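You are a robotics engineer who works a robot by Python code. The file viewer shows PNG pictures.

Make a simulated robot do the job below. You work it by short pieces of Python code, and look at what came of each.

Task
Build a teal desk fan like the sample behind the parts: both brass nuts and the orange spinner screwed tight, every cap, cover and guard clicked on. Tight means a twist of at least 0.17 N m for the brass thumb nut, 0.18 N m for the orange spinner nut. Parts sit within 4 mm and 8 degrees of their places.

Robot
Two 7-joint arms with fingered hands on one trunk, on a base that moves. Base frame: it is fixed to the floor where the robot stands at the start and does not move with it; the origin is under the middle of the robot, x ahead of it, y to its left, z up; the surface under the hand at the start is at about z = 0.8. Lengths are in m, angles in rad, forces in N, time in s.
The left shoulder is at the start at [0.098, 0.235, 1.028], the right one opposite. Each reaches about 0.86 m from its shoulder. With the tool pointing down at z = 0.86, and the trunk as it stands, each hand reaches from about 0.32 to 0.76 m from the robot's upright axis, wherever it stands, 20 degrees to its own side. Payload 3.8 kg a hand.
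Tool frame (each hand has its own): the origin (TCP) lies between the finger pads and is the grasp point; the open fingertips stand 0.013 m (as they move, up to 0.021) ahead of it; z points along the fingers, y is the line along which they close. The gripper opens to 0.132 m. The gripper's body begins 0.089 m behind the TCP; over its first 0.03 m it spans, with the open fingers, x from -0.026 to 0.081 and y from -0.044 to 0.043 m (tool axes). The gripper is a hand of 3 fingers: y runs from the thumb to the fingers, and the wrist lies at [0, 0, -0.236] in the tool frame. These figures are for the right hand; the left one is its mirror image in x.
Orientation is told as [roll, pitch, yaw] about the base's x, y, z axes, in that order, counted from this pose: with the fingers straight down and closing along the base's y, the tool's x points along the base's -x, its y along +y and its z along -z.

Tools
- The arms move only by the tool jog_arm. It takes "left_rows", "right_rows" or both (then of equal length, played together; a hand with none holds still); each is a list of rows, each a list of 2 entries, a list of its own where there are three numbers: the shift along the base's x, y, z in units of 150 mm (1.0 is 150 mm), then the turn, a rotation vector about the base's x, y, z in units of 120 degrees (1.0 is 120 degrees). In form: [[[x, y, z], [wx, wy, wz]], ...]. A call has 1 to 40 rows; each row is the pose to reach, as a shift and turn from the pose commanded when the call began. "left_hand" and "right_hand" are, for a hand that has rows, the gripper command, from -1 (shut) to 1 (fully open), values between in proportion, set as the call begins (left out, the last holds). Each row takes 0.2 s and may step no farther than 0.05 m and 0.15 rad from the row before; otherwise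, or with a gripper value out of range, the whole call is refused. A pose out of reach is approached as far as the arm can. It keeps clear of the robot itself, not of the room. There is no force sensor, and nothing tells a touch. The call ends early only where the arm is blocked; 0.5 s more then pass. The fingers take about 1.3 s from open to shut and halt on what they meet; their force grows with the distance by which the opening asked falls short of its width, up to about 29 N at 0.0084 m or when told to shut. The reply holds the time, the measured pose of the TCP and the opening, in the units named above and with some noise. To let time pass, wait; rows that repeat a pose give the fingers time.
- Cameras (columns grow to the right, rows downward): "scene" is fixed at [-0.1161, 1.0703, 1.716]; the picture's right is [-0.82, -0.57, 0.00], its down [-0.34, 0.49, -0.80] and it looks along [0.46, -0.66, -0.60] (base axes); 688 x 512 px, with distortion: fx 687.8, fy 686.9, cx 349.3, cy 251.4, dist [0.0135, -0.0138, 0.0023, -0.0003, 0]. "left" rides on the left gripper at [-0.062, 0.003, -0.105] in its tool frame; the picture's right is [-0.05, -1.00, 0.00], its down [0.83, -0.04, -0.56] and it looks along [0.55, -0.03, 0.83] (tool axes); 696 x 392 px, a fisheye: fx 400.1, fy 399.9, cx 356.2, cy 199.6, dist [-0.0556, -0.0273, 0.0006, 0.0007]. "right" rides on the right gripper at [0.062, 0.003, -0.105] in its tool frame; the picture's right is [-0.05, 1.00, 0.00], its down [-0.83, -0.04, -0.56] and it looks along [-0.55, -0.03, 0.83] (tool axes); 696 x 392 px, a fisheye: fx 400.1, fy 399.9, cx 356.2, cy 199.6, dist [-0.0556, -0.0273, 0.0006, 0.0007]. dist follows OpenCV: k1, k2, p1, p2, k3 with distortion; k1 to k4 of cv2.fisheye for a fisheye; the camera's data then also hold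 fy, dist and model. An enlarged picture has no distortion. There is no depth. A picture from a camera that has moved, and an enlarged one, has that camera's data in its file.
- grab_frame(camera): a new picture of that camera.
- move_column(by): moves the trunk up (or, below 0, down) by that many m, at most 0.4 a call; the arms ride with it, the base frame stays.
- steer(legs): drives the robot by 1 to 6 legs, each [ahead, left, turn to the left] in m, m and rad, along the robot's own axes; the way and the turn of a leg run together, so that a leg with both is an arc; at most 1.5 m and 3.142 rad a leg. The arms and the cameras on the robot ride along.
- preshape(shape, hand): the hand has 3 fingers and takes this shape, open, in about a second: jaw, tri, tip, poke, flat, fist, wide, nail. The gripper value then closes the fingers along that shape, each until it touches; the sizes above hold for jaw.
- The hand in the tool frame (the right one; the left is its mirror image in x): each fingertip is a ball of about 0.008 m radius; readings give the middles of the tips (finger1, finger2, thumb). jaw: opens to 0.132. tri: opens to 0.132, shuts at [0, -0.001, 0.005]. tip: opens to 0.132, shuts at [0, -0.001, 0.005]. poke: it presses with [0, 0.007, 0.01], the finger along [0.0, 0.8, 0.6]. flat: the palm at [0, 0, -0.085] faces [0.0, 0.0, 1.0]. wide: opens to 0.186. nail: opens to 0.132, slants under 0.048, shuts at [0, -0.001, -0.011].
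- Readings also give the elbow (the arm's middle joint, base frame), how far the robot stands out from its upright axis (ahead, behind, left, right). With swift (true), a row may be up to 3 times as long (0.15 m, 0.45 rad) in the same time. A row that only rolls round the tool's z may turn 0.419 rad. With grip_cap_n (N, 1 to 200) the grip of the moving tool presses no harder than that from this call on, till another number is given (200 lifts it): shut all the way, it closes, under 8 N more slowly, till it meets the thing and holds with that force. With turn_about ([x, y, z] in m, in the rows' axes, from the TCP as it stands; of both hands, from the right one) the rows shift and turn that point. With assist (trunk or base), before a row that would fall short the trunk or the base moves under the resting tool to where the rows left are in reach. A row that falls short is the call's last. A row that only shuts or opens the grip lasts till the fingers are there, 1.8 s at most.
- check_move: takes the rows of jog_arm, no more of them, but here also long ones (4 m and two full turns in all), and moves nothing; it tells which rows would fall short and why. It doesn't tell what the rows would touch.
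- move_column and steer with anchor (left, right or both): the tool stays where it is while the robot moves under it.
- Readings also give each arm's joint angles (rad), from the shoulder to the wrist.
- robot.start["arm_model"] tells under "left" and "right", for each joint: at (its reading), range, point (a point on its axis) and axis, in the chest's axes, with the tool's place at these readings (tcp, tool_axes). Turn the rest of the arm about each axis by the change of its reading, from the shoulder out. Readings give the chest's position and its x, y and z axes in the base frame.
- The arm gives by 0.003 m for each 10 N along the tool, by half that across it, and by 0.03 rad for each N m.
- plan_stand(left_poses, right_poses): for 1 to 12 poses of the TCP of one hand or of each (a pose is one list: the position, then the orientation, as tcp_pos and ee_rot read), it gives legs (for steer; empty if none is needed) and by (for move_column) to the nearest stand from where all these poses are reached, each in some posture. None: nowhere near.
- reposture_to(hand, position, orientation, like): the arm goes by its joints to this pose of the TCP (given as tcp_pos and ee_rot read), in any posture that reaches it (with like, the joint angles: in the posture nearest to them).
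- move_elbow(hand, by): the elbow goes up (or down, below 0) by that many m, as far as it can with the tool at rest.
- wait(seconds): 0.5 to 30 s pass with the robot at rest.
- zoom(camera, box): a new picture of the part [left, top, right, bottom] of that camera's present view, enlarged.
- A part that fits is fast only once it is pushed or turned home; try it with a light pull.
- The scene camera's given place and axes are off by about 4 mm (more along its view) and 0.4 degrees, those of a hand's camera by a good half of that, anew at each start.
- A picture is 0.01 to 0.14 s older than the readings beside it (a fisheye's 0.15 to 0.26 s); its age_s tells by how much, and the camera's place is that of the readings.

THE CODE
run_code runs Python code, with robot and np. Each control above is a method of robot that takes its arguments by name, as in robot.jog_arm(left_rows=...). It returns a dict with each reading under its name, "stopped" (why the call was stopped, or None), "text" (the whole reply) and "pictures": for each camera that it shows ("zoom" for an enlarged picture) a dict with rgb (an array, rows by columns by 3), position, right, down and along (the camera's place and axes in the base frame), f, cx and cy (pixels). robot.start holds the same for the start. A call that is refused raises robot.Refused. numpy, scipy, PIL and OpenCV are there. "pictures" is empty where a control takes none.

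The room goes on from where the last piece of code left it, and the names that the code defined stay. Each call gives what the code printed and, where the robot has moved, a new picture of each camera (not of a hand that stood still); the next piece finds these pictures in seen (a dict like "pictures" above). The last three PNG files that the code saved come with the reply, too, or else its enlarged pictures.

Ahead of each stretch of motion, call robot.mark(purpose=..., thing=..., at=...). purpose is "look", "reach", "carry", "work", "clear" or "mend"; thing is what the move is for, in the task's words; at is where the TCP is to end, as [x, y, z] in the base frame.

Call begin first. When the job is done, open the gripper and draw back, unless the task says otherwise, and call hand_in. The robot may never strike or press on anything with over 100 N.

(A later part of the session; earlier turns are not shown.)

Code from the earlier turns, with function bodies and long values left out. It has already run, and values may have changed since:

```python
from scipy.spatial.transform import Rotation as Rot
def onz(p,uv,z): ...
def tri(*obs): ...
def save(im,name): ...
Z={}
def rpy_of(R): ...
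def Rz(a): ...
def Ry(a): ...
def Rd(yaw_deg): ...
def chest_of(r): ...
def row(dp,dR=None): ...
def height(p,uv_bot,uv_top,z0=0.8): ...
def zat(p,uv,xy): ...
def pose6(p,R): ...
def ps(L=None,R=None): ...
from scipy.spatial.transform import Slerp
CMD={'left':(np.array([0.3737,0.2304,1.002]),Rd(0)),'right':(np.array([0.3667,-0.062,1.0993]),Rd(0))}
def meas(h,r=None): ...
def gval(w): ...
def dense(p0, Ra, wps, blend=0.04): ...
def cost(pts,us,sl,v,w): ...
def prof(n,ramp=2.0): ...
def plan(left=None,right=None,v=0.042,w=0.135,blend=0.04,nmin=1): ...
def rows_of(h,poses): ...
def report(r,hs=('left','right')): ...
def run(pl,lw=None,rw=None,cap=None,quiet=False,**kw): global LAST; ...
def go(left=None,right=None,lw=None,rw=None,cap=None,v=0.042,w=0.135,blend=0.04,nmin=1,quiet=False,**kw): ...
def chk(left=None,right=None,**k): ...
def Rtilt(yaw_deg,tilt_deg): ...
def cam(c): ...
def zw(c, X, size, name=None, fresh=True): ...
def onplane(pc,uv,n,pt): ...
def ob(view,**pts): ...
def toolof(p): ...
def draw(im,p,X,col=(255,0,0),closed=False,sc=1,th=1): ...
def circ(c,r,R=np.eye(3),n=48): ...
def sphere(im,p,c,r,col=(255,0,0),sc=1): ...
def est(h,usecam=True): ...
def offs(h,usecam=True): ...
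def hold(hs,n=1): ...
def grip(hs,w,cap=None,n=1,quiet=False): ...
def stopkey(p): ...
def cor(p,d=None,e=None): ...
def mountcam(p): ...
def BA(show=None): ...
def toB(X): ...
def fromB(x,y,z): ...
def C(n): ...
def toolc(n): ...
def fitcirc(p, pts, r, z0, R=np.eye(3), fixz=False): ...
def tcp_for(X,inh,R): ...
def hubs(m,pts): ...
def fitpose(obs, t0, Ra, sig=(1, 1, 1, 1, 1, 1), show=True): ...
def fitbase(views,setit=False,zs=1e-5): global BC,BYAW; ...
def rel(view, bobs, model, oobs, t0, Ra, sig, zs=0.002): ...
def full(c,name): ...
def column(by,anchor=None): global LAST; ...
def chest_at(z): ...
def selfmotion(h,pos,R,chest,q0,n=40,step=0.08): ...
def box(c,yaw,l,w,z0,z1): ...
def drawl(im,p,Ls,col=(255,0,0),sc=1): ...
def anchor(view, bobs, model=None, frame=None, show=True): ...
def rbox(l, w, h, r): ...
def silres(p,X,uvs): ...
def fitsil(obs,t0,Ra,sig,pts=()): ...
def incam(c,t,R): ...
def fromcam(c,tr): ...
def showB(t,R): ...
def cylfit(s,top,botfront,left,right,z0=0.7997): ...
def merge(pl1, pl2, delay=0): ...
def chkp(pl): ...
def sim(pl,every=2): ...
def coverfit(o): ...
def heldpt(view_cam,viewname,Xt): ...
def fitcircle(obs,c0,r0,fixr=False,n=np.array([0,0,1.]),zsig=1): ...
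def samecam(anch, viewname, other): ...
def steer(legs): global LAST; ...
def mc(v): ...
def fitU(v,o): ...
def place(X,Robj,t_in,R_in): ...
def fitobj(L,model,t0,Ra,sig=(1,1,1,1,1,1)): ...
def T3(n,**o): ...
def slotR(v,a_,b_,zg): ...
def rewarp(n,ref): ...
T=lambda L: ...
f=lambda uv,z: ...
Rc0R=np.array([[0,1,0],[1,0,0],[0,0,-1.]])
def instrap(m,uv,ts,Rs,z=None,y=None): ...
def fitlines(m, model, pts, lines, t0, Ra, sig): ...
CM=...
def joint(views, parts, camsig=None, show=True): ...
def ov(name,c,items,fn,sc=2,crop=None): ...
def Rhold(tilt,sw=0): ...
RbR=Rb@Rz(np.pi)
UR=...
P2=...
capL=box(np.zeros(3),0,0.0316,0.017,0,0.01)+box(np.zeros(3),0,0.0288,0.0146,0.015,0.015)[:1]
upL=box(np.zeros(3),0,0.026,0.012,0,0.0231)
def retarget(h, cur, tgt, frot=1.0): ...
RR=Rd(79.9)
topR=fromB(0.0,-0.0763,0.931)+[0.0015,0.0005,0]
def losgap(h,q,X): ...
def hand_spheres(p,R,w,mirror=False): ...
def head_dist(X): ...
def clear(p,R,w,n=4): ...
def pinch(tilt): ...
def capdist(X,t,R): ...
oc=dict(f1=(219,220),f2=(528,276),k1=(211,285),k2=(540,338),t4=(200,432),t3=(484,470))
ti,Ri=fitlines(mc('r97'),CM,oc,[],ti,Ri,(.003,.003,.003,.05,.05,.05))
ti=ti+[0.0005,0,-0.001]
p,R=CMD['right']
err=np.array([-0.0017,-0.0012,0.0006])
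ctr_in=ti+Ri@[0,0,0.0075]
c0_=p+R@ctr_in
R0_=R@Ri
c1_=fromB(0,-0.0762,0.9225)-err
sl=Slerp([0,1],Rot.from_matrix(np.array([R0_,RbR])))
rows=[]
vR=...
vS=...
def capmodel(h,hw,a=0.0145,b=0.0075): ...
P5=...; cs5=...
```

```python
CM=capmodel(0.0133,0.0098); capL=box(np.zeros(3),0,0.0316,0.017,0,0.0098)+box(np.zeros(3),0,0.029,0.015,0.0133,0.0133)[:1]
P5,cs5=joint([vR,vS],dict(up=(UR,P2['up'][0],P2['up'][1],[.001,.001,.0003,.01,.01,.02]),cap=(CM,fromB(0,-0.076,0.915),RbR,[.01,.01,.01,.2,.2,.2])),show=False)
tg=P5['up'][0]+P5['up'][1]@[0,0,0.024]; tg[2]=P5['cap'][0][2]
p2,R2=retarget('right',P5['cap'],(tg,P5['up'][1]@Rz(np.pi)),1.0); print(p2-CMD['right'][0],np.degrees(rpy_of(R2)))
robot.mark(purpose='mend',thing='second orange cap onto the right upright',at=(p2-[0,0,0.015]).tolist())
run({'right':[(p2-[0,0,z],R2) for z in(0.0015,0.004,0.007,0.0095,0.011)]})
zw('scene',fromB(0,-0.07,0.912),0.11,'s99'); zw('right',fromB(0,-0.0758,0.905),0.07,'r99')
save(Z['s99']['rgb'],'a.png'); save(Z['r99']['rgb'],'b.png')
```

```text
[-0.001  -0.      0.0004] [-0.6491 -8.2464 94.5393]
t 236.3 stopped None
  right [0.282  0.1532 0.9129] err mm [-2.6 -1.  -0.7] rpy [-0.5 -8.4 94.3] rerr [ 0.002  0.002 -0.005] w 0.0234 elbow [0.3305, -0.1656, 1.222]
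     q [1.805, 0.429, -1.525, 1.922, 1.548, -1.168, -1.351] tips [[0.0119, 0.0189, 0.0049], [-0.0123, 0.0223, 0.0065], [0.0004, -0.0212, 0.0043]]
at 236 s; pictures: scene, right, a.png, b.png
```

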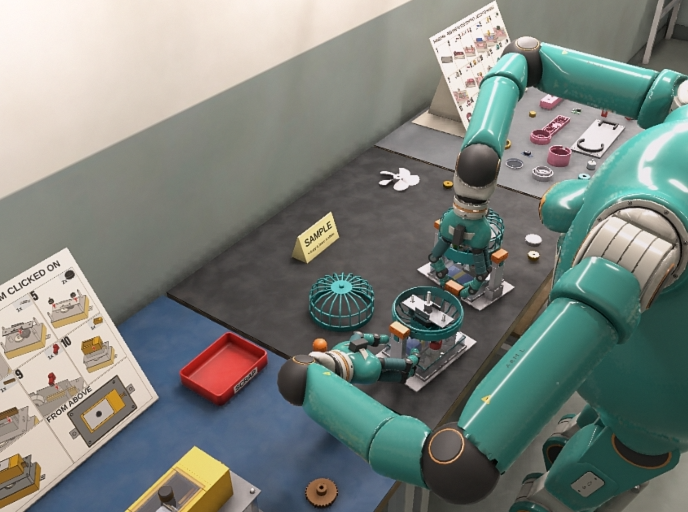

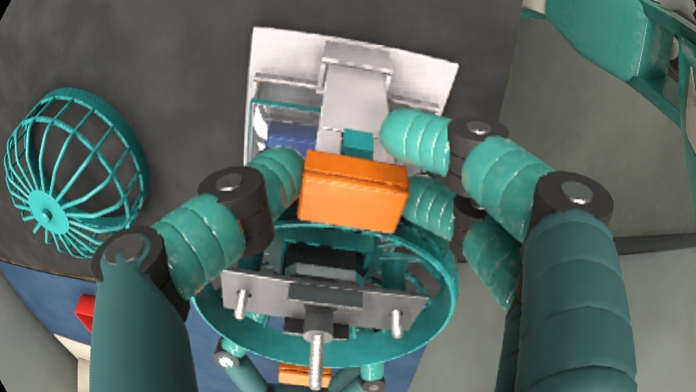

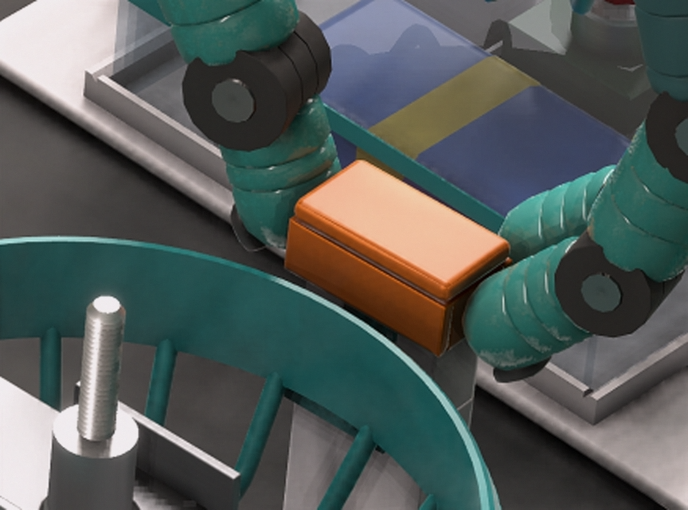

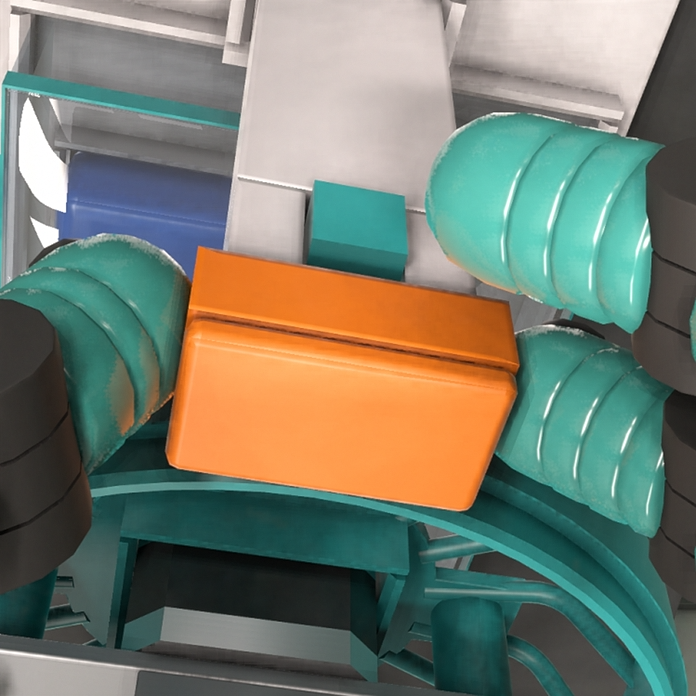

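```python
p,R=CMD['right']; seatP=(p-[0,0,0.004],R)
go(right=[seatP],nmin=1,quiet=True)
robot.mark(purpose='reach',thing='second orange cap, to press it from above',at=topR.tolist())
pl=plan(right=[(seatP[0]+[0,0.002,0.016],R),(topR+[0,0.0005,0],RR)],blend=0.004,nmin=4); pl['right']=[CMD['right']]*2+pl['right']
run(pl,rw=0.044,cap=29)
zw('scene',fromB(0,-0.07,0.912),0.11,'s100'); zw('right',fromB(0,-0.0758,0.90),0.065,'r100')
save(Z['s100']['rgb'],'a.png'); save(Z['r100']['rgb'],'b.png')
```

```text
t 239.7 stopped None
  right [0.2814 0.1615 0.9294] err mm [-1.9 -0.2 -1.6] rpy [ 0.  -0.2 79.6] rerr [ 0.004 -0.001 -0.005] w 0.0438 elbow [0.3297, -0.1268, 1.237]
     q [1.888, 0.323, -1.508, 1.798, 1.669, -1.309, -1.122] tips [[0.0123, 0.03, 0.0056], [-0.0121, 0.0299, 0.0063], [-0.0002, -0.0308, 0.0039]]
at 240 s; pictures: scene, right, a.png, b.png
```

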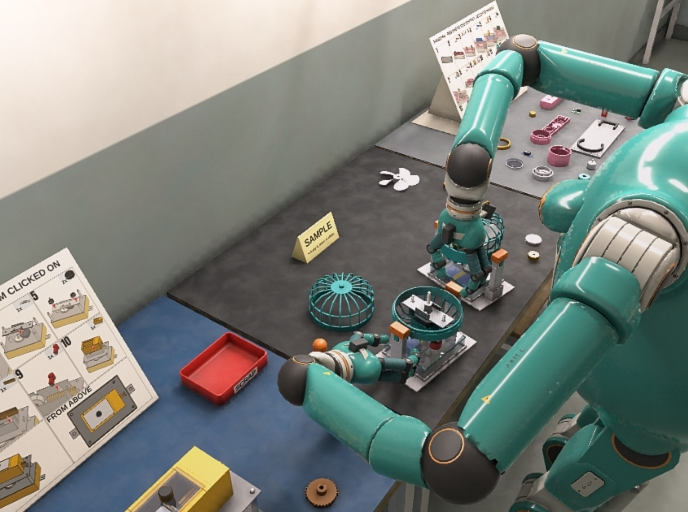

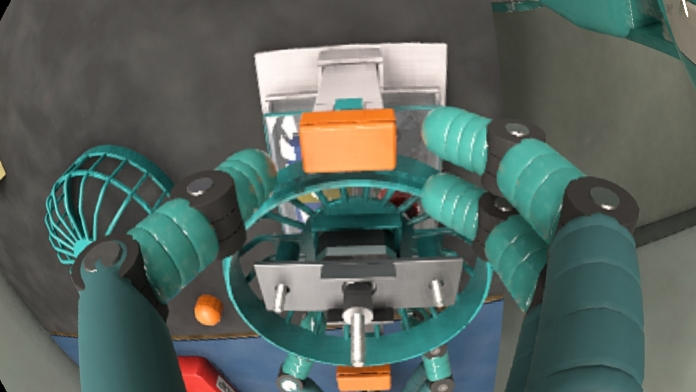

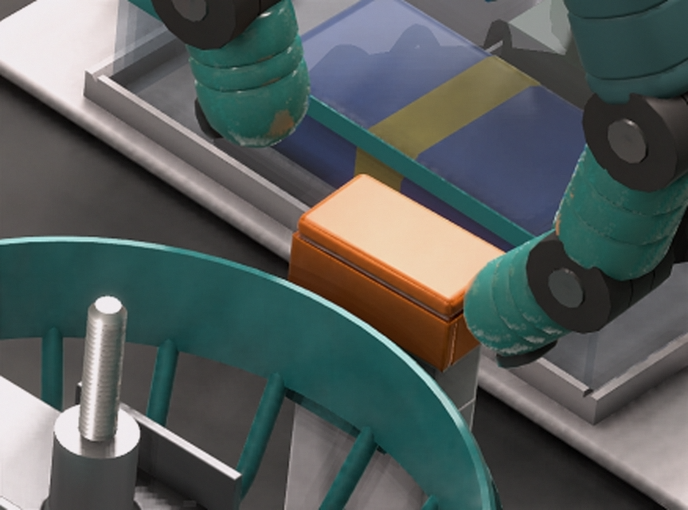

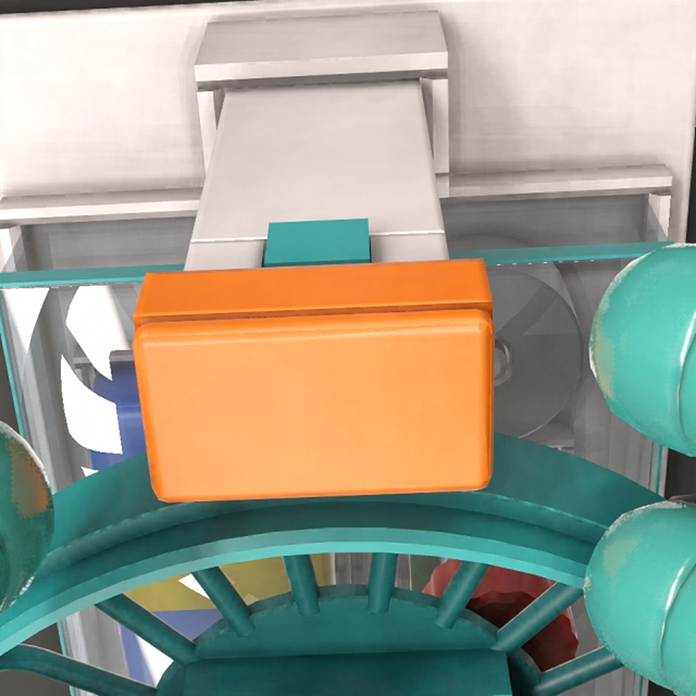

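```python
t,R=fitlines(mc('r100'),CM,dict(f1=(145,273),f2=(484,258),k1=(133,317),k2=(494,302),t1=(146,345),t2=(485,330),t3=(480,482),t4=(165,492)),[],np.array([0,0,0.0305]),Rc0R,(1,1,0.0005,0.02,0.02,1))
off=RR@t; print(off)
pr=topR+[0,0.0005,0]+np.r_[off[:2],0]*0.7
robot.mark(purpose='work',thing='second orange cap pressed home from above',at=[pr[0],pr[1],0.923])
run({'right':[(np.r_[pr[:2],z],RR) for z in(0.931,0.930,0.928,0.924,0.92,0.916,0.9128,0.9128)]},rw=0.0,cap=29)
zw('scene',fromB(0,-0.07,0.912),0.11,'s101')
tinP0,RinP0=pinch(0)
gq=place(fromB(0,-0.0762,0.8975),RbR,tinP0,RinP0); gq=(gq[0]+[0.002,0.001,0.0005],gq[1]); print(gq[0],np.degrees(rpy_of(gq[1])),clear(*gq,0.046,2))
robot.mark(purpose='reach',thing='second orange cap, for the light pull',at=gq[0].tolist())
sl=Slerp([0,1],Rot.from_matrix(np.array([RR,gq[1]])))
rows=[(np.r_[pr[:2]+(gq[0][:2]-pr[:2])*f_,z],sl(f_).as_matrix()) for f_,z in((0,0.929),(0.15,0.931),(0.55,0.9305),(0.9,0.926),(1,0.917),(1,gq[0][2]))]
run({'right':rows},rw=0.044,cap=29)
zw('scene',fromB(0,-0.07,0.912),0.11,'s102'); zw('right',fromB(0,-0.0758,0.90),0.065,'r102')
save(Z['r102']['rgb'],'a.png'); save(np.hstack([Z[n]['rgb'][130:440,240:560] for n in('s100','s101','s102')]).repeat(2,0).repeat(2,1)[:,:],'b.png')
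```

```text
fit [ 0.0018 -0.0002  0.031 ] rot [0.7 1.6 0.7] res [0, 0, 1, 1, 1, 0, 1, 0, 0, -1, -2, 0, 1, -1, 0, 2]
[-0.0001 -0.0018 -0.031 ]
t 241.8 stopped None
  right [0.2803 0.1613 0.9219] err mm [-3.   0.8  9.1] rpy [ 0.2 -0.6 79.8] rerr [ 0.011  0.001 -0.003] w 0.0194 elbow [0.3332, -0.1238, 1.2343]
     q [1.869, 0.321, -1.515, 1.799, 1.653, -1.297, -1.126] tips [[0.0114, 0.0143, 0.0045], [-0.0119, 0.0144, 0.0054], [0.0004, -0.0228, 0.0038]]
[0.2843 0.1558 0.9097] [ 0.      0.     94.4967] [(np.float64(8.7), 'f-tip', 'upR'), (np.float64(9.0), 'thtip', 'ring')]
t 243.4 stopped None
  right [0.2836 0.1557 0.9091] err mm [-0.7 -0.1 -0.6] rpy [ 0.  -0.1 94.3] rerr [ 0.002  0.    -0.003] w 0.0442 elbow [0.33, -0.1303, 1.227]
     q [1.85, 0.323, -1.538, 1.806, 1.625, -1.286, -1.374] tips [[0.0126, 0.0298, 0.0049], [-0.012, 0.0304, 0.0047], [-0.0001, -0.0308, 0.0039]]
at 243 s; pictures: scene, right, a.png, b.png
```

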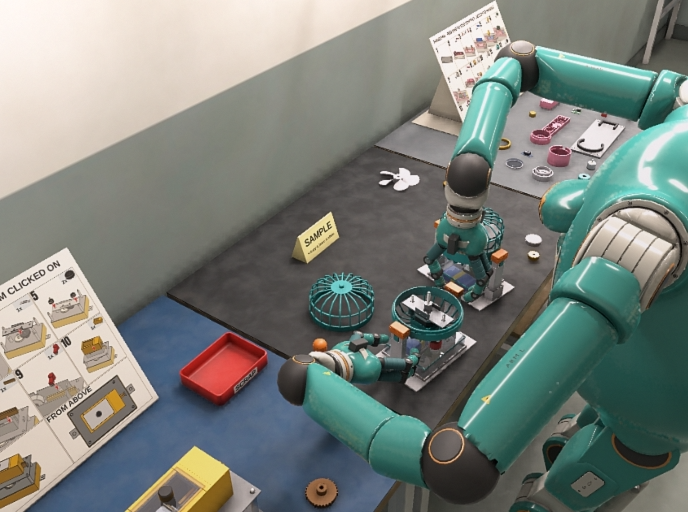

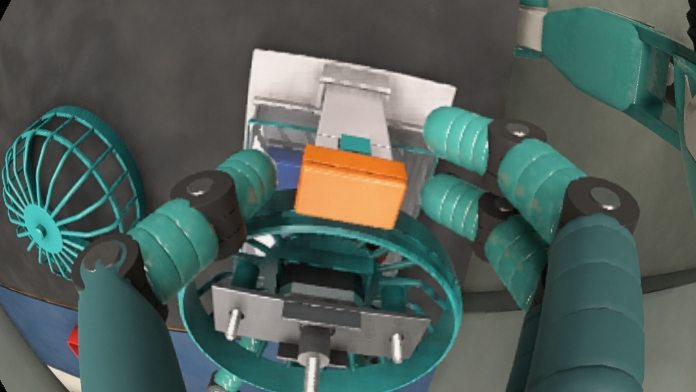

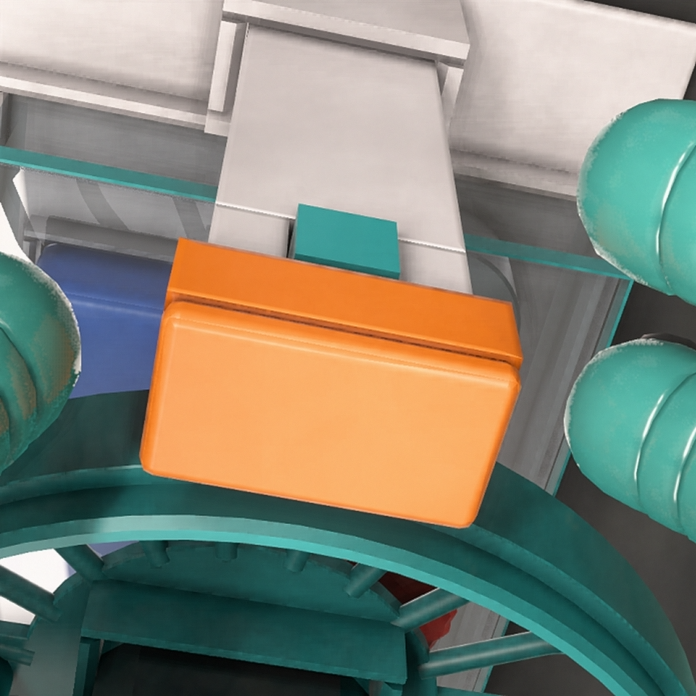

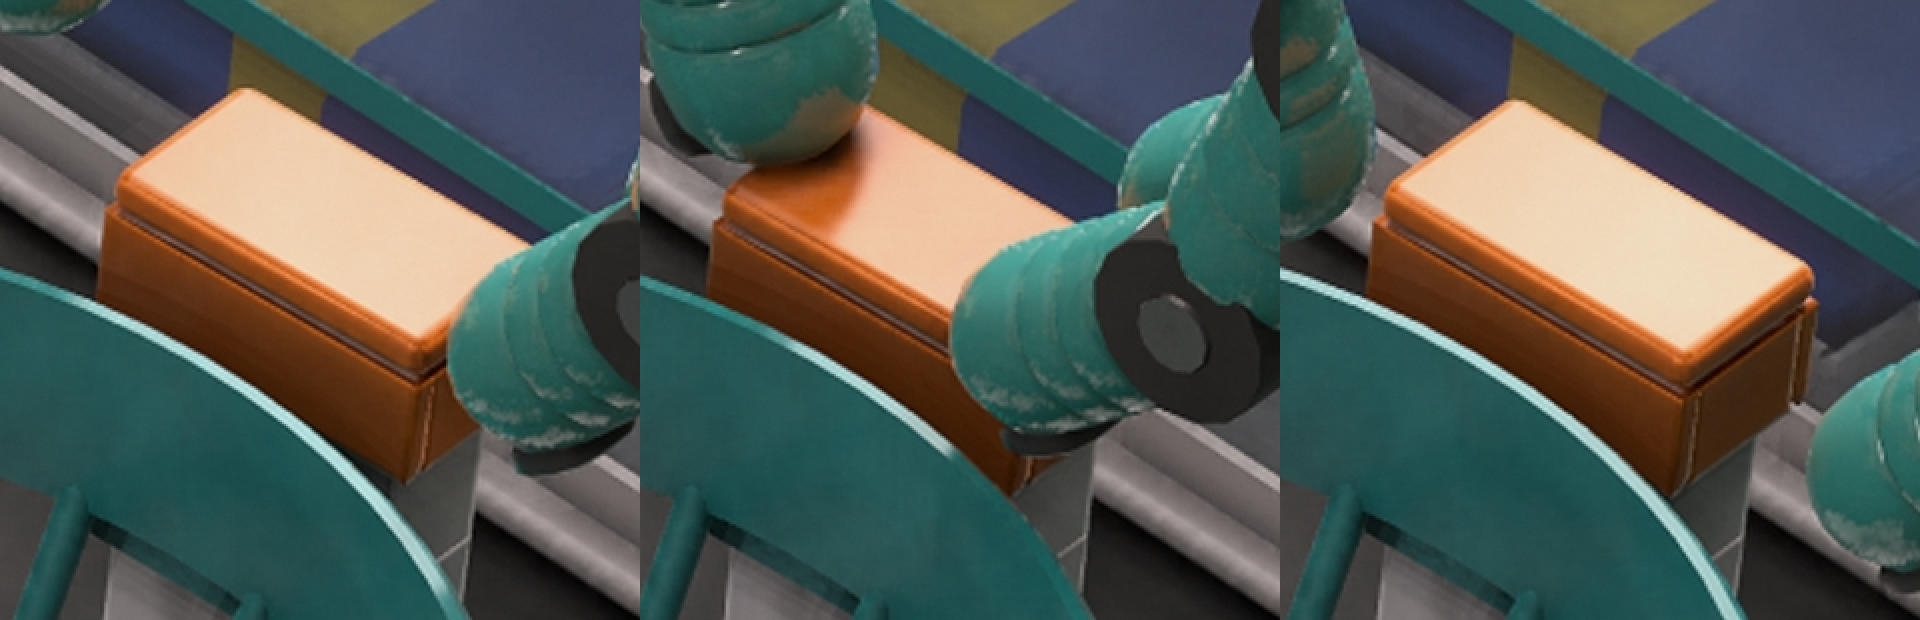

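```python
t,R=fitlines(mc('r102'),CM,dict(f1=(179,238),f2=(513,302),k1=(165,290),k2=(524,360),t1=(177,321),t2=(511,384),t3=(462,518),t4=(154,463)),[],tinP0,RinP0,(1,1,0.001,0.02,0.02,1)); print(tinP0)
robot.mark(purpose='work',thing='second orange cap, light pull',at=(gq[0]+[0,0,0.002]).tolist())
grip(['right'],0.026,cap=7,n=3)
zw('scene',fromB(0,-0.07,0.912),0.11,'s103'); zw('right',fromB(0,-0.0758,0.90),0.065,'r103')
go(right=[(gq[0]+[0,0,0.0025],gq[1])],nmin=2)
zw('scene',fromB(0,-0.07,0.912),0.11,'s104'); zw('right',fromB(0,-0.0758,0.90),0.065,'r104')
save(np.hstack([Z[n]['rgb'] for n in('r103','r104')]),'a.png'); save(np.hstack([Z[n]['rgb'][130:440,240:560] for n in('s102','s103','s104')]).repeat(2,0).repeat(2,1)[:,:],'b.png')
```

```text
fit [-0.0056  0.0002  0.0125] rot [-0.2  0.8  0.7] res [0, -1, -1, 1, 2, -1, -1, -3, -1, 1, -1, 1, 2, 1, -2, 1]
[-0.006   0.      0.0117]
t 245.3 stopped None
  right [0.2836 0.1557 0.9094] err mm [-0.7 -0.1 -0.3] rpy [ 0.  -0.1 94.2] rerr [ 0.002  0.    -0.005] w 0.0249 elbow [0.33, -0.1303, 1.227]
     q [1.85, 0.323, -1.538, 1.806, 1.627, -1.286, -1.374] tips [[0.0118, 0.018, 0.0054], [-0.0119, 0.0216, 0.0046], [0.0004, -0.0223, 0.0038]]
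t 246.2 stopped None
  right [0.2821 0.1559 0.9109] err mm [-2.2  0.1 -1.3] rpy [ 0.  -0.1 94.3] rerr [ 0.002  0.    -0.003] w 0.0255 elbow [0.3311, -0.1314, 1.2275]
     q [1.852, 0.323, -1.534, 1.803, 1.63, -1.29, -1.377] tips [[0.0118, 0.018, 0.0054], [-0.0124, 0.0225, 0.006], [0.0004, -0.0223, 0.0038]]
at 246 s; pictures: scene, right, a.png, b.png
```

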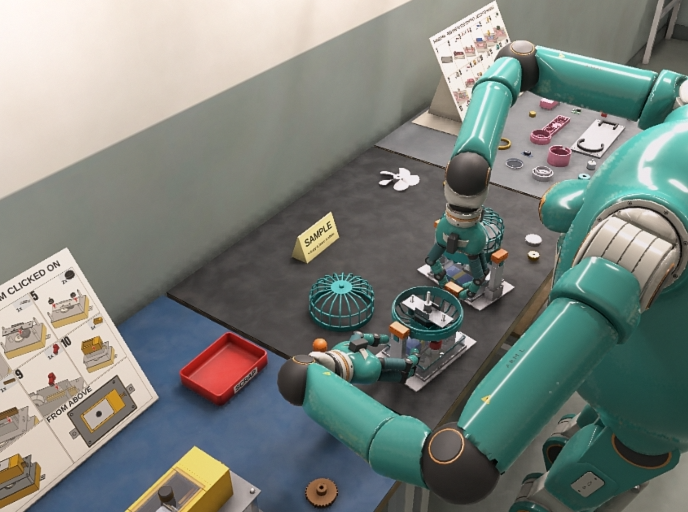

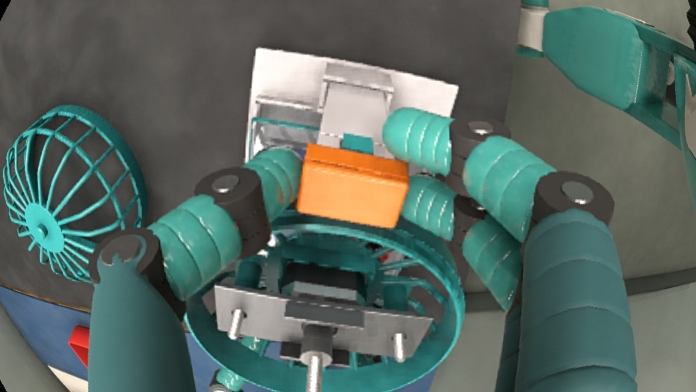

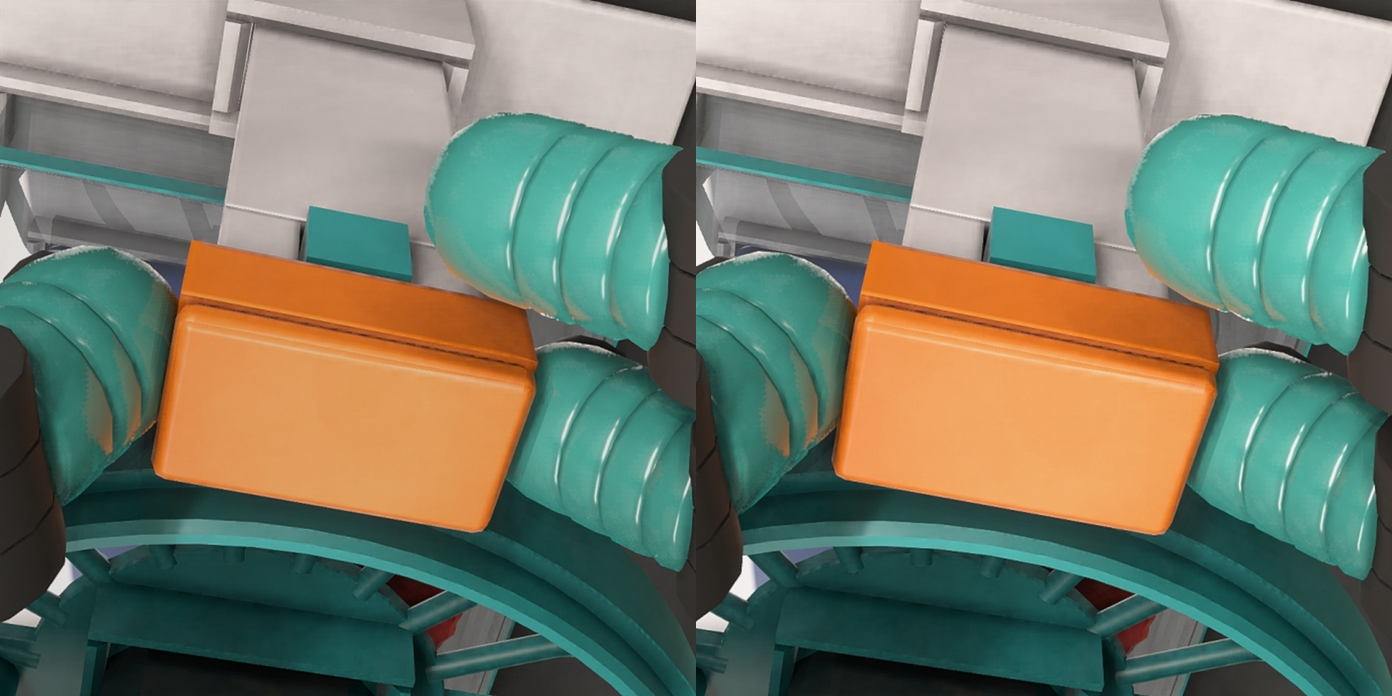

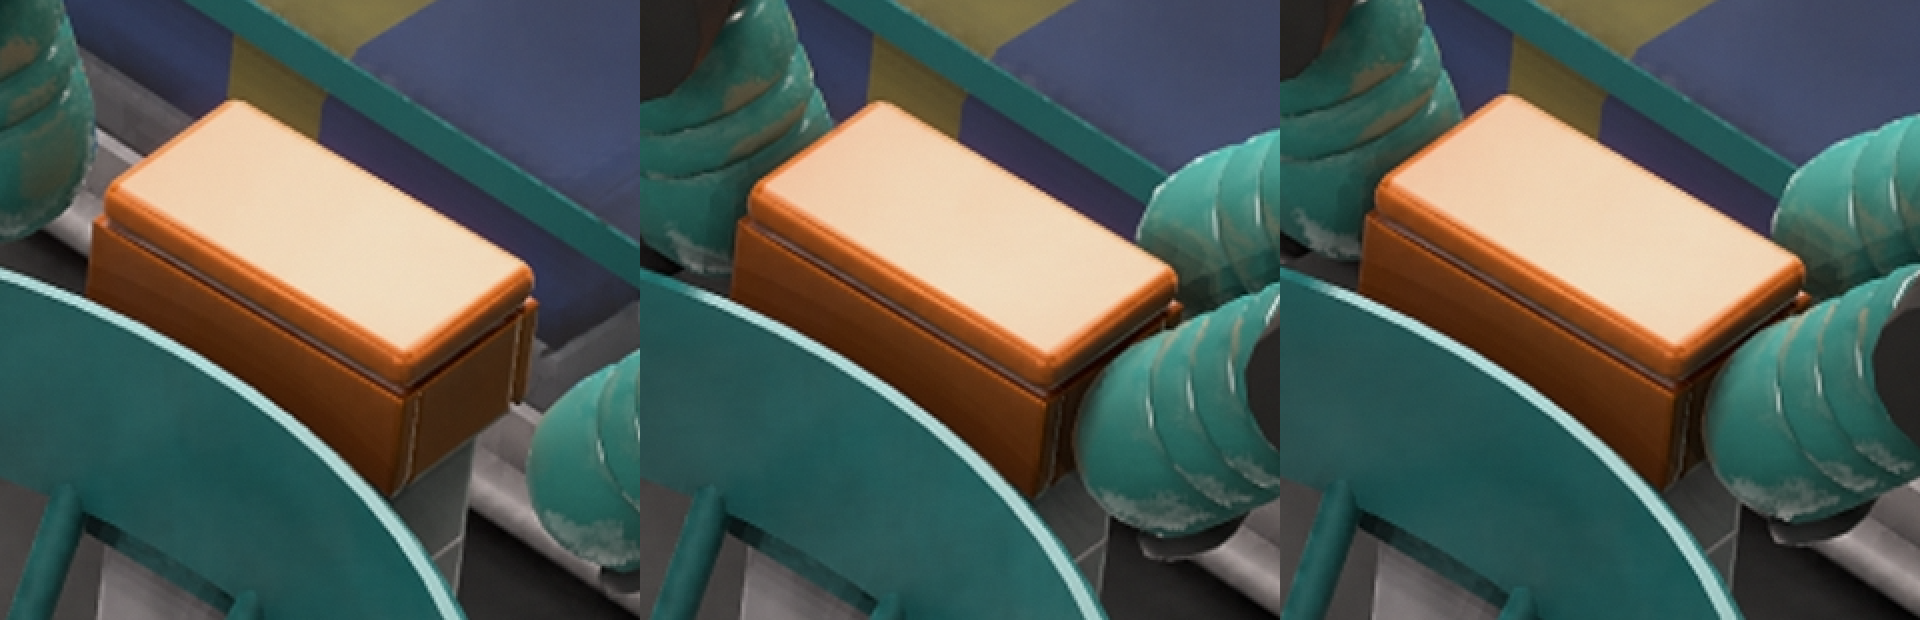

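```python
def finger_cloud(w):
    y=w/2+0.008; out=[]
    thD=np.interp(w,[0,0.023,0.046,0.088],[0.020,0.028,0.037,0.058]); thP=np.interp(w,[0,0.023,0.046,0.088],[0.041,0.047,0.053,0.061])
    fD=np.interp(w,[0,0.023,0.046,0.088],[0.024,0.033,0.042,0.057]); fP=np.interp(w,[0,0.023,0.046,0.088],[0.039,0.043,0.047,0.055])
    for nm,x,s,D,Pp in(('th',0,-1,thD,thP),('f+',0.012,1,fD,fP),('f-',-0.012,1,fD,fP)):
        a=np.array([x,s*y,0.005]); d=np.array([x,s*D,-0.015]); e=np.array([x,s*Pp,-0.045])
        out+=[(nm+'tip',a,0.008),(nm+'mid',(a+d)/2,0.0085),(nm+'m2',(d+e)/2,0.010)]
        u=(d-a)/np.linalg.norm(d-a); n=np.array([0,-s*u[2],s*u[1]]); n*=np.sign(n[1]*s)
        for k in(-0.004,0.002,0.008):
            for dx in(-0.005,0.005): out.append((nm+'nail',a+n*0.0085+u*k+[dx,0,0],0.0008))
        for c,r,hw,t in((d,0.0105,0.0095,'DIP'),(e,0.0125,0.0105,'PIP')):
            for ang in np.linspace(0,2*np.pi,12,endpoint=False):
                for dx in(-hw,0,hw): out.append((nm+t,c+[dx,r*np.cos(ang),r*np.sin(ang)],0.0))
    return out
def clr(p,R,w): return min((round((head_dist(p+R@c)[0]-r)*1000,1),n,head_dist(p+R@c)[1]) for n,c,r in finger_cloud(w))
def nutpose(stud,yaw,z,yo=0.002):
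    R=Rd(yaw); return np.r_[(stud-R@[0,yo,0])[:2],z],R
stA=fromB(-0.0358,-0.0008,0)
for ztcp,w in((0.928,0.019),(0.9235,0.019),(0.9235,0.027),(0.920,0.014),(0.9185,0.016),(0.9155,0.019),(0.9225,0.008)):
    print(ztcp,w,[(y,)+clr(*nutpose(stA,-10.1+y,ztcp),w) for y in(-70,-55,-40,-20,0,20,40,55,70)])
```

```text
0.928 0.019 [(-70, np.float64(-0.3), 'f-mid', 'shaft'), (-55, np.float64(-0.6), 'f-mid', 'shaft'), (-40, np.float64(3.0), 'f-DIP', 'shaft'), (-20, np.float64(5.1), 'f-nail', 'flange'), (0, np.float64(5.4), 'f+nail', 'lip'), (20, np.float64(5.3), 'f+nail', 'lip'), (40, np.float64(5.6), 'f+nail', 'lip'), (55, np.float64(5.4), 'f+nail', 'lip'), (70, np.float64(0.0), 'thDIP', 'shaft')]
0.9235 0.019 [(-70, np.float64(-1.5), 'f-m2', 'shaft'), (-55, np.float64(-0.6), 'f-mid', 'shaft'), (-40, np.float64(1.7), 'thnail', 'lip'), (-20, np.float64(0.8), 'f-nail', 'flange'), (0, np.float64(1.3), 'f+nail', 'lip'), (20, np.float64(0.8), 'f+nail', 'lip'), (40, np.float64(1.6), 'thnail', 'flange'), (55, np.float64(1.3), 'f+nail', 'lip'), (70, np.float64(0.0), 'thDIP', 'shaft')]
0.9235 0.027 [(-70, np.float64(-3.9), 'f-mid', 'shaft'), (-55, np.float64(-2.4), 'f-mid', 'shaft'), (-40, np.float64(0.7), 'f-nail', 'flange'), (-20, np.float64(1.1), 'f-nail', 'flange'), (0, np.float64(0.9), 'f+nail', 'lip'), (20, np.float64(2.0), 'f+tip', 'lip'), (40, np.float64(0.9), 'f+nail', 'lip'), (55, np.float64(0.9), 'f+nail', 'lip'), (70, np.float64(0.1), 'thnail', 'collar')]
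0.92 0.014 [(-70, np.float64(-5.0), 'f-m2', 'shaft'), (-55, np.float64(-1.8), 'f-m2', 'shaft'), (-40, np.float64(1.0), 'thnail', 'lip'), (-20, np.float64(1.3), 'f-tip', 'flange'), (0, np.float64(1.6), 'f+nail', 'lip'), (20, np.float64(-0.8), 'f+nail', 'lip'), (40, np.float64(-0.7), 'f+nail', 'lip'), (55, np.float64(-0.8), 'f+nail', 'lip'), (70, np.float64(-0.8), 'f+nail', 'lip')]
0.9185 0.016 [(-70, np.float64(-6.5), 'f-m2', 'shaft'), (-55, np.float64(-2.4), 'f-m2', 'shaft'), (-40, np.float64(0.1), 'thnail', 'lip'), (-20, np.float64(-0.3), 'f-tip', 'flange'), (0, np.float64(0.8), 'f+nail', 'lip'), (20, np.float64(-0.9), 'f+tip', 'lip'), (40, np.float64(-1.9), 'f+tip', 'lip'), (55, np.float64(-1.9), 'f+tip', 'lip'), (70, np.float64(-1.5), 'f+tip', 'lip')]
0.9155 0.019 [(-70, np.float64(-9.5), 'f-m2', 'shaft'), (-55, np.float64(-4.0), 'f-mid', 'collar'), (-40, np.float64(-0.8), 'thnail', 'lip'), (-20, np.float64(-3.0), 'f-tip', 'flange'), (0, np.float64(-0.6), 'f+nail', 'lip'), (20, np.float64(-3.1), 'f+tip', 'lip'), (40, np.float64(-4.6), 'f+tip', 'lip'), (55, np.float64(-4.9), 'f+tip', 'lip'), (70, np.float64(-4.4), 'f+tip', 'lip')]
0.9225 0.008 [(-70, np.float64(-2.5), 'f-m2', 'shaft'), (-55, np.float64(-0.5), 'f-m2', 'shaft'), (-40, np.float64(3.2), 'f-nail', 'collar'), (-20, np.float64(5.0), 'f-nail', 'flange'), (0, np.float64(2.0), 'f-nail', 'flange'), (20, np.float64(0.1), 'f+nail', 'lip'), (40, np.float64(-0.4), 'f+nail', 'lip'), (55, np.float64(-0.2), 'f+nail', 'lip'), (70, np.float64(0.0), 'thDIP', 'shaft')]
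at 246 s; pictures: none, as the robot has not moved
```

```python
N2=np.array([0.2402,-0.1516,0.81])
YN=35
Rt=lambda yaw,t:Ry(np.radians(t))@Rd(yaw)     # t>0: wrist leans out toward +x
hN=(np.r_[N2[:2]+[0.004,0.001],0.845],Rt(YN,7))
p,R=CMD['right']
pR=plan(right=[(gq[0]+[0,0,0.05],R),(np.array([0.30,0.10,1.025]),Rd(80)),(np.array([0.31,-0.09,1.025]),Rt(55,4)),(np.array([0.275,-0.16,0.94]),Rt(40,13)),hN],blend=0.03)
pR['right']=[gq]*3+pR['right']
sim(pR,2); chkp(pR)
```

```text
0  r [0.284 0.156 0.91 ] el [ 0.33 -0.13  1.23] e0 gap 0.17
2  r [0.284 0.156 0.91 ] el [ 0.33 -0.13  1.23] e0 gap 0.17
4  r [0.285 0.153 0.953] el [ 0.33 -0.14  1.25] e0 gap 0.19
6  r [0.298 0.106 1.014] el [ 0.32 -0.19  1.29] e0 gap 0.26
8  r [0.304 0.028 1.025] el [ 0.3  -0.27  1.3 ] e0 gap 0.33
10  r [ 0.308 -0.054  1.025] el [ 0.27 -0.35  1.29] e0 gap 0.40
12  r [ 0.295 -0.12   0.988] el [ 0.23 -0.4   1.28] e0 gap 0.45
14  r [ 0.269 -0.157  0.922] el [ 0.21 -0.42  1.25] e0 gap 0.48
16  r [ 0.247 -0.152  0.855] el [ 0.23 -0.42  1.21] e0 gap 0.47
17  r [ 0.244 -0.151  0.845] el [ 0.23 -0.42  1.21] e0 gap 0.47
{'right': [1.48, 1.25, -1.69, 2.38, 1.4, -1.18, -0.73]}
18 rows: every row is in reach
right fingertips at the last pose, as now bent (base frame): [[0.222, -0.143, 0.842], [0.239, -0.126, 0.839], [0.254, -0.169, 0.839]]
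at 246 s; pictures: scene
```

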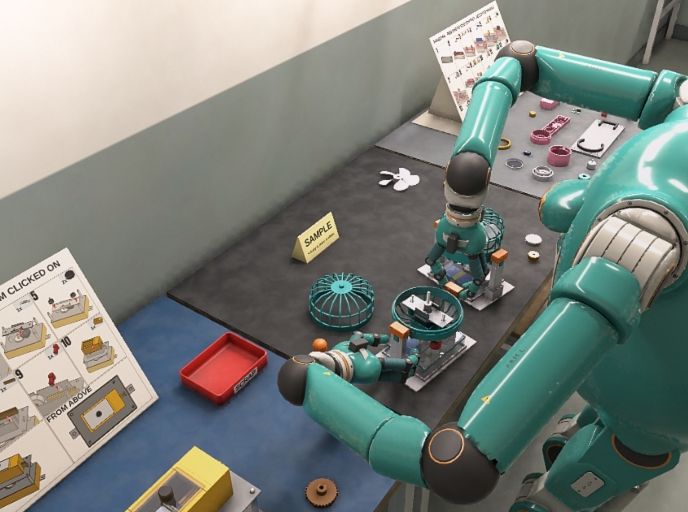

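```python
robot.mark(purpose='reach',thing='brass thumb nut',at=hN[0].tolist())
run(pR,rw=0.042,cap=29)
zw('right',N2,0.05,'r105'); zw('scene',fromB(0,0,0.89),0.22,'s105'); zw('scene',N2,0.11,'s105n')
save(Z['r105']['rgb'],'a.png'); save(Z['s105']['rgb'],'b.png'); save(Z['s105n']['rgb'],'c.png')
```

```text
t 250.5 stopped None
  right [ 0.2411 -0.1502  0.8434] err mm [-3.1  0.4 -1.6] rpy [ 4.1  5.6 35. ] rerr [ 0.003 -0.001 -0.004] w 0.0421 elbow [0.2309, -0.4177, 1.1998]
     q [1.468, 1.244, -1.681, 2.396, 1.382, -1.18, -0.71] tips [[0.0126, 0.0292, 0.0056], [-0.0123, 0.0288, 0.0048], [0.0001, -0.0304, 0.0044]]
at 250 s; pictures: scene, right, a.png, b.png, c.png
```

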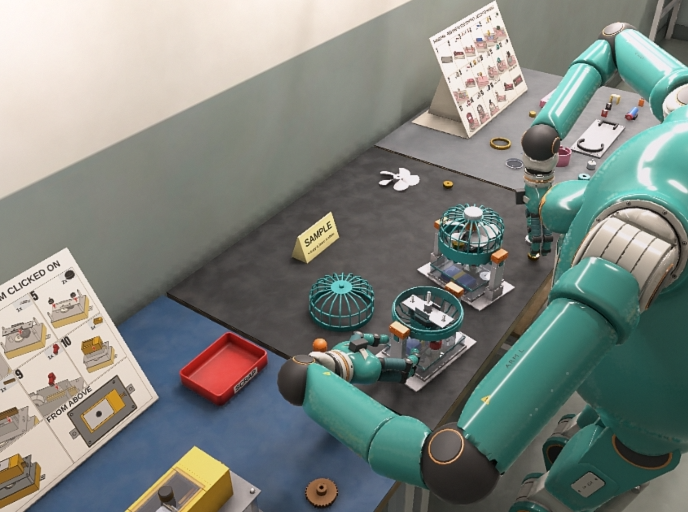

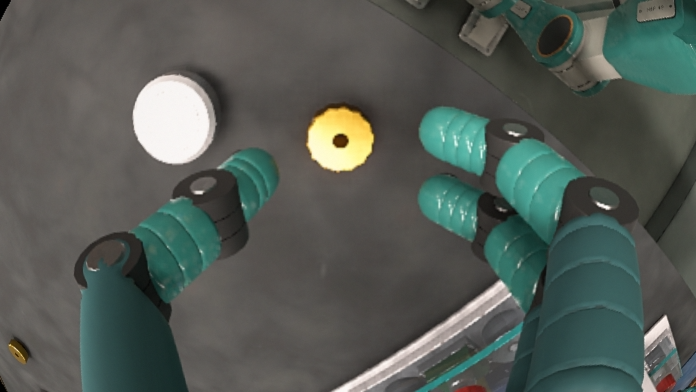

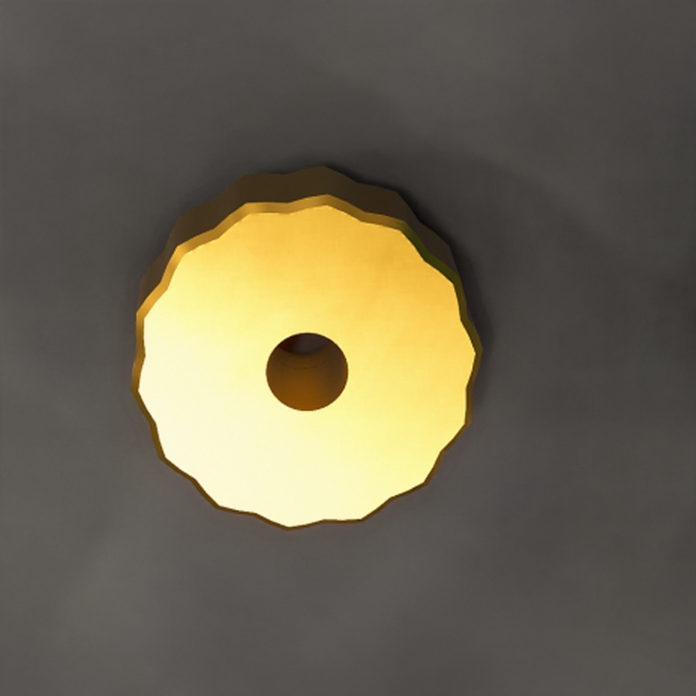

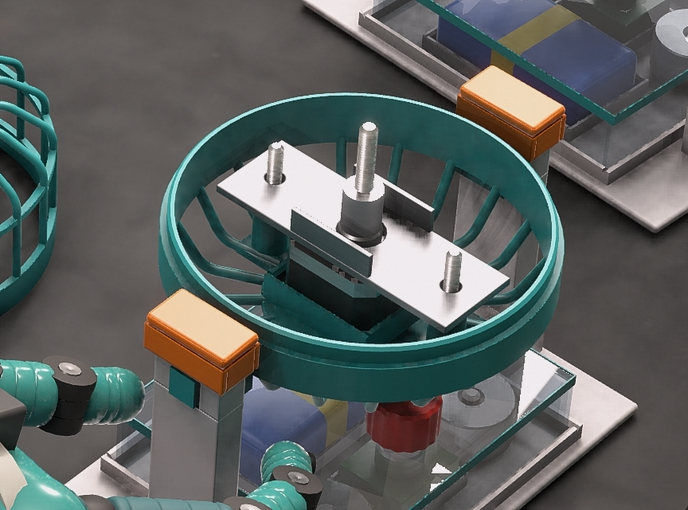

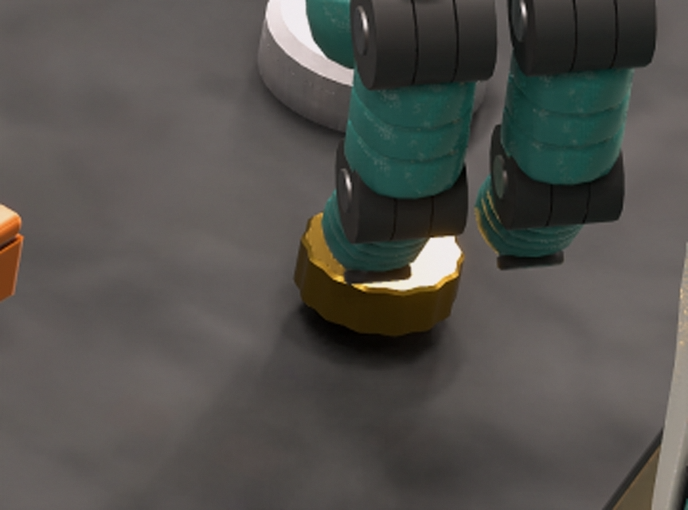

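```python
X,res=tri((C('r105'),(307,372)),(C('r57n'),(551,320)),(C('r33'),(655,347))); print(X,res)
c=C('r105')
print('R',[round(np.linalg.norm((onz(c,uv,X[2]-0.0004)-X)[:2]),4) for uv in[(131,390),(483,352),(290,531),(325,196)]])
print('hole',np.linalg.norm(onz(c,(266,372),X[2])-onz(c,(348,372),X[2])))
top=onz(c,(325,196),X[2]-0.0004); print('head bottom',zat(c,(324,166),top))
s=C('s105n'); a=zat(s,(363,291),X[:2]+0.012*np.array([-0.29,0.96])); b=zat(s,(360,333),a); print(a,b,a[2]-b[2])
# hole bottom rim seen through the hole
e=onz(c,(307,333),X[2]); far=2*X-e; print('hole bottom',zat(c,(302,354),far))
eR=est('right'); ni=onplane(mc('r105'),(307,372),eR[1].T@[0,0,1],eR[1].T@(X-eR[0])); print('by hand',eR[0]+eR[1]@ni,'err',eR[0]-CMD['right'][0])
```

```text
[ 0.2409 -0.1524  0.8124] [0.0005 0.0008 0.0004]
R [np.float64(0.0129), np.float64(0.012), np.float64(0.0123), np.float64(0.0126)]
hole 0.0057613330057047964
head bottom [ 0.2296 -0.158   0.8039]
[ 0.2386 -0.1405  0.8115] [ 0.2379 -0.1407  0.8035] 0.00799939970209107
hole bottom [ 0.2438 -0.1511  0.7987]
by hand [ 0.2404 -0.1521  0.8124] err [-0.0031  0.0003 -0.002 ]
at 250 s; pictures: none, as the robot has not moved
```

```python
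N2=np.array([0.2405,-0.1522,0.8124])
gN=nutpose(N2,YN,0.817); gNc=(gN[0]+[0.0026,0,0.001],gN[1])
robot.mark(purpose='reach',thing='brass thumb nut',at=gN[0].tolist())
go(right=[gNc],rw=0.032,nmin=4)
zw('right',N2,0.06,'r106'); save(Z['r106']['rgb'],'a.png'); print(est('right')[0]-gN[0])
```

```text
t 251.6 stopped None
  right [ 0.2411 -0.1541  0.8168] err mm [-3.1 -0.3 -1.2] rpy [-0.1  0.2 34.9] rerr [-0.003  0.001 -0.002] w 0.0321 elbow [0.2261, -0.4218, 1.1871]
     q [1.403, 1.23, -1.738, 2.449, 1.108, -1.162, -0.569] tips [[0.0125, 0.0241, 0.0049], [-0.0119, 0.0238, 0.0046], [-0.0004, -0.0248, 0.0038]]
[-0.0006 -0.0001  0.0003]
at 252 s; pictures: scene, right, a.png
```

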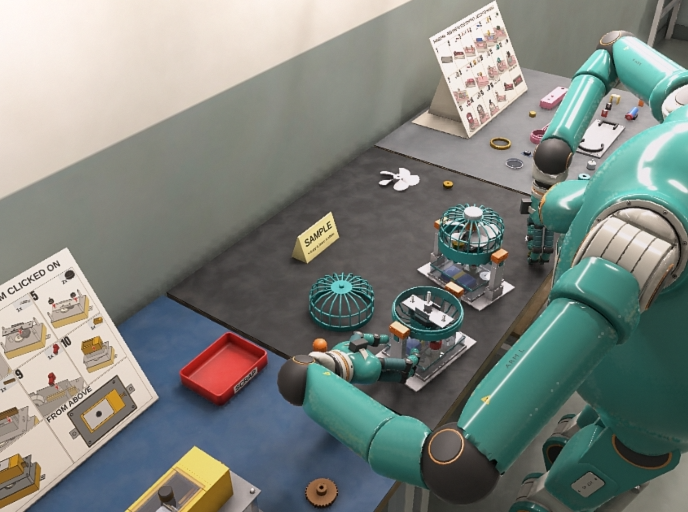

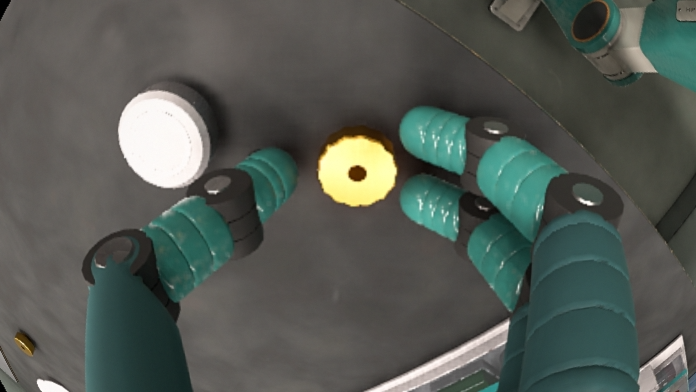

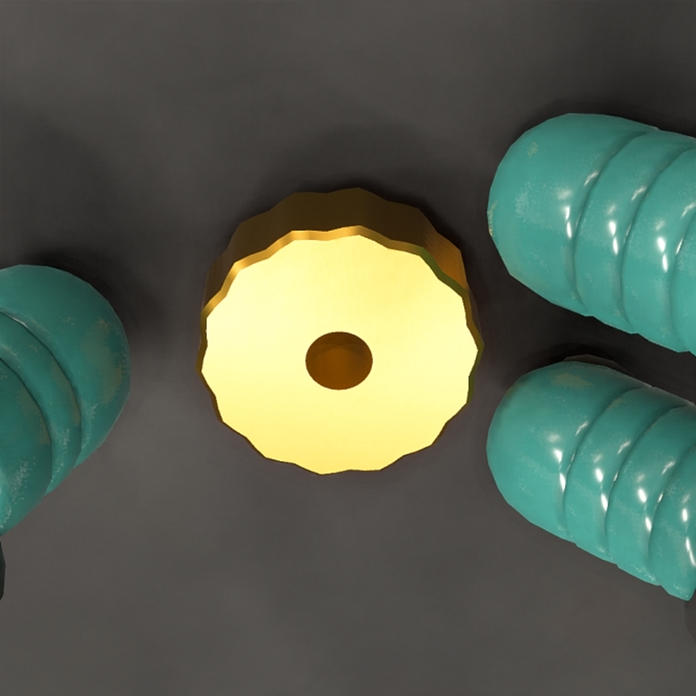

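```python
grip(['right'],0.0,cap=14,n=3)
zw('right',N2,0.06,'r107'); save(Z['r107']['rgb'],'a.png')
stA=fromB(-0.0361,-0.001,0); YA=-10.1+52
hA=nutpose(stA,YA,0.9345); hAc=(hA[0]+[0.002,0.0008,0],hA[1])
p,R=CMD['right']
pR=plan(right=[(p+[0.002,0,0.025],Rt(YN,4)),(np.array([0.275,-0.16,0.94]),Rt(37,13)),(np.array([0.31,-0.09,1.028]),Rt(40,4)),(np.array([0.285,0.15,1.025]),Rd(YA)),(hAc[0]+[0,0,0.055],hA[1]),(hAc[0]+[0,0,0.012],hA[1])],blend=0.028,v=0.04)
pR['right']+=[(hAc[0]+[0,0,0.004],hA[1]),hAc]
sim(pR,2); chkp(pR)
print([clr(p_-[0.002,0.0008,0],R_,0.02) for p_,R_ in pR['right'][-6:]])
```

```text
t 253.1 stopped None
  right [ 0.2414 -0.1541  0.8171] err mm [-2.8 -0.3 -0.9] rpy [-0.1  0.2 34.9] rerr [-0.003  0.001 -0.002] w 0.018 elbow [0.2261, -0.4218, 1.1871]
     q [1.403, 1.23, -1.738, 2.449, 1.11, -1.162, -0.569] tips [[0.012, 0.0148, 0.0048], [-0.0122, 0.0156, 0.0055], [0.0003, -0.018, 0.004]]
0  r [ 0.245 -0.154  0.828] el [ 0.23 -0.42  1.19] e0 gap 0.47
2  r [ 0.261 -0.157  0.893] el [ 0.22 -0.42  1.24] e0 gap 0.48
4  r [ 0.284 -0.142  0.962] el [ 0.22 -0.41  1.27] e0 gap 0.47
6  r [ 0.306 -0.095  1.018] el [ 0.24 -0.38  1.3 ] e0 gap 0.44
8  r [ 0.303 -0.021  1.027] el [ 0.28 -0.31  1.31] e0 gap 0.37
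10  r [0.295 0.056 1.026] el [ 0.31 -0.24  1.31] e0 gap 0.31
12  r [0.287 0.132 1.025] el [ 0.31 -0.16  1.31] e0 gap 0.25
14  r [0.272 0.204 1.004] el [ 0.31 -0.09  1.3 ] e0 gap 0.18
16  r [0.263 0.24  0.956] el [ 0.3  -0.05  1.27] e0 gap 0.13
18  r [0.263 0.24  0.939] el [ 0.3  -0.04  1.26] e0 gap 0.12
19  r [0.263 0.24  0.935] el [ 0.3  -0.04  1.26] e0 gap 0.11
{'right': [2.03, 0.09, -1.55, 1.54, 1.81, -1.25, -0.5]}
20 rows: every row is in reach
right fingertips at the last pose, as now bent (base frame): [[0.242, 0.243, 0.93], [0.26, 0.259, 0.929], [0.273, 0.226, 0.93]]
[(np.float64(51.3), 'f-nail', 'shaft'), (np.float64(31.0), 'thnail', 'shaft'), (np.float64(13.7), 'thnail', 'shaft'), (np.float64(11.6), 'thDIP', 'shaft'), (np.float64(9.9), 'thDIP', 'shaft'), (np.float64(9.9), 'thDIP', 'shaft')]
at 253 s; pictures: scene, right, a.png
```

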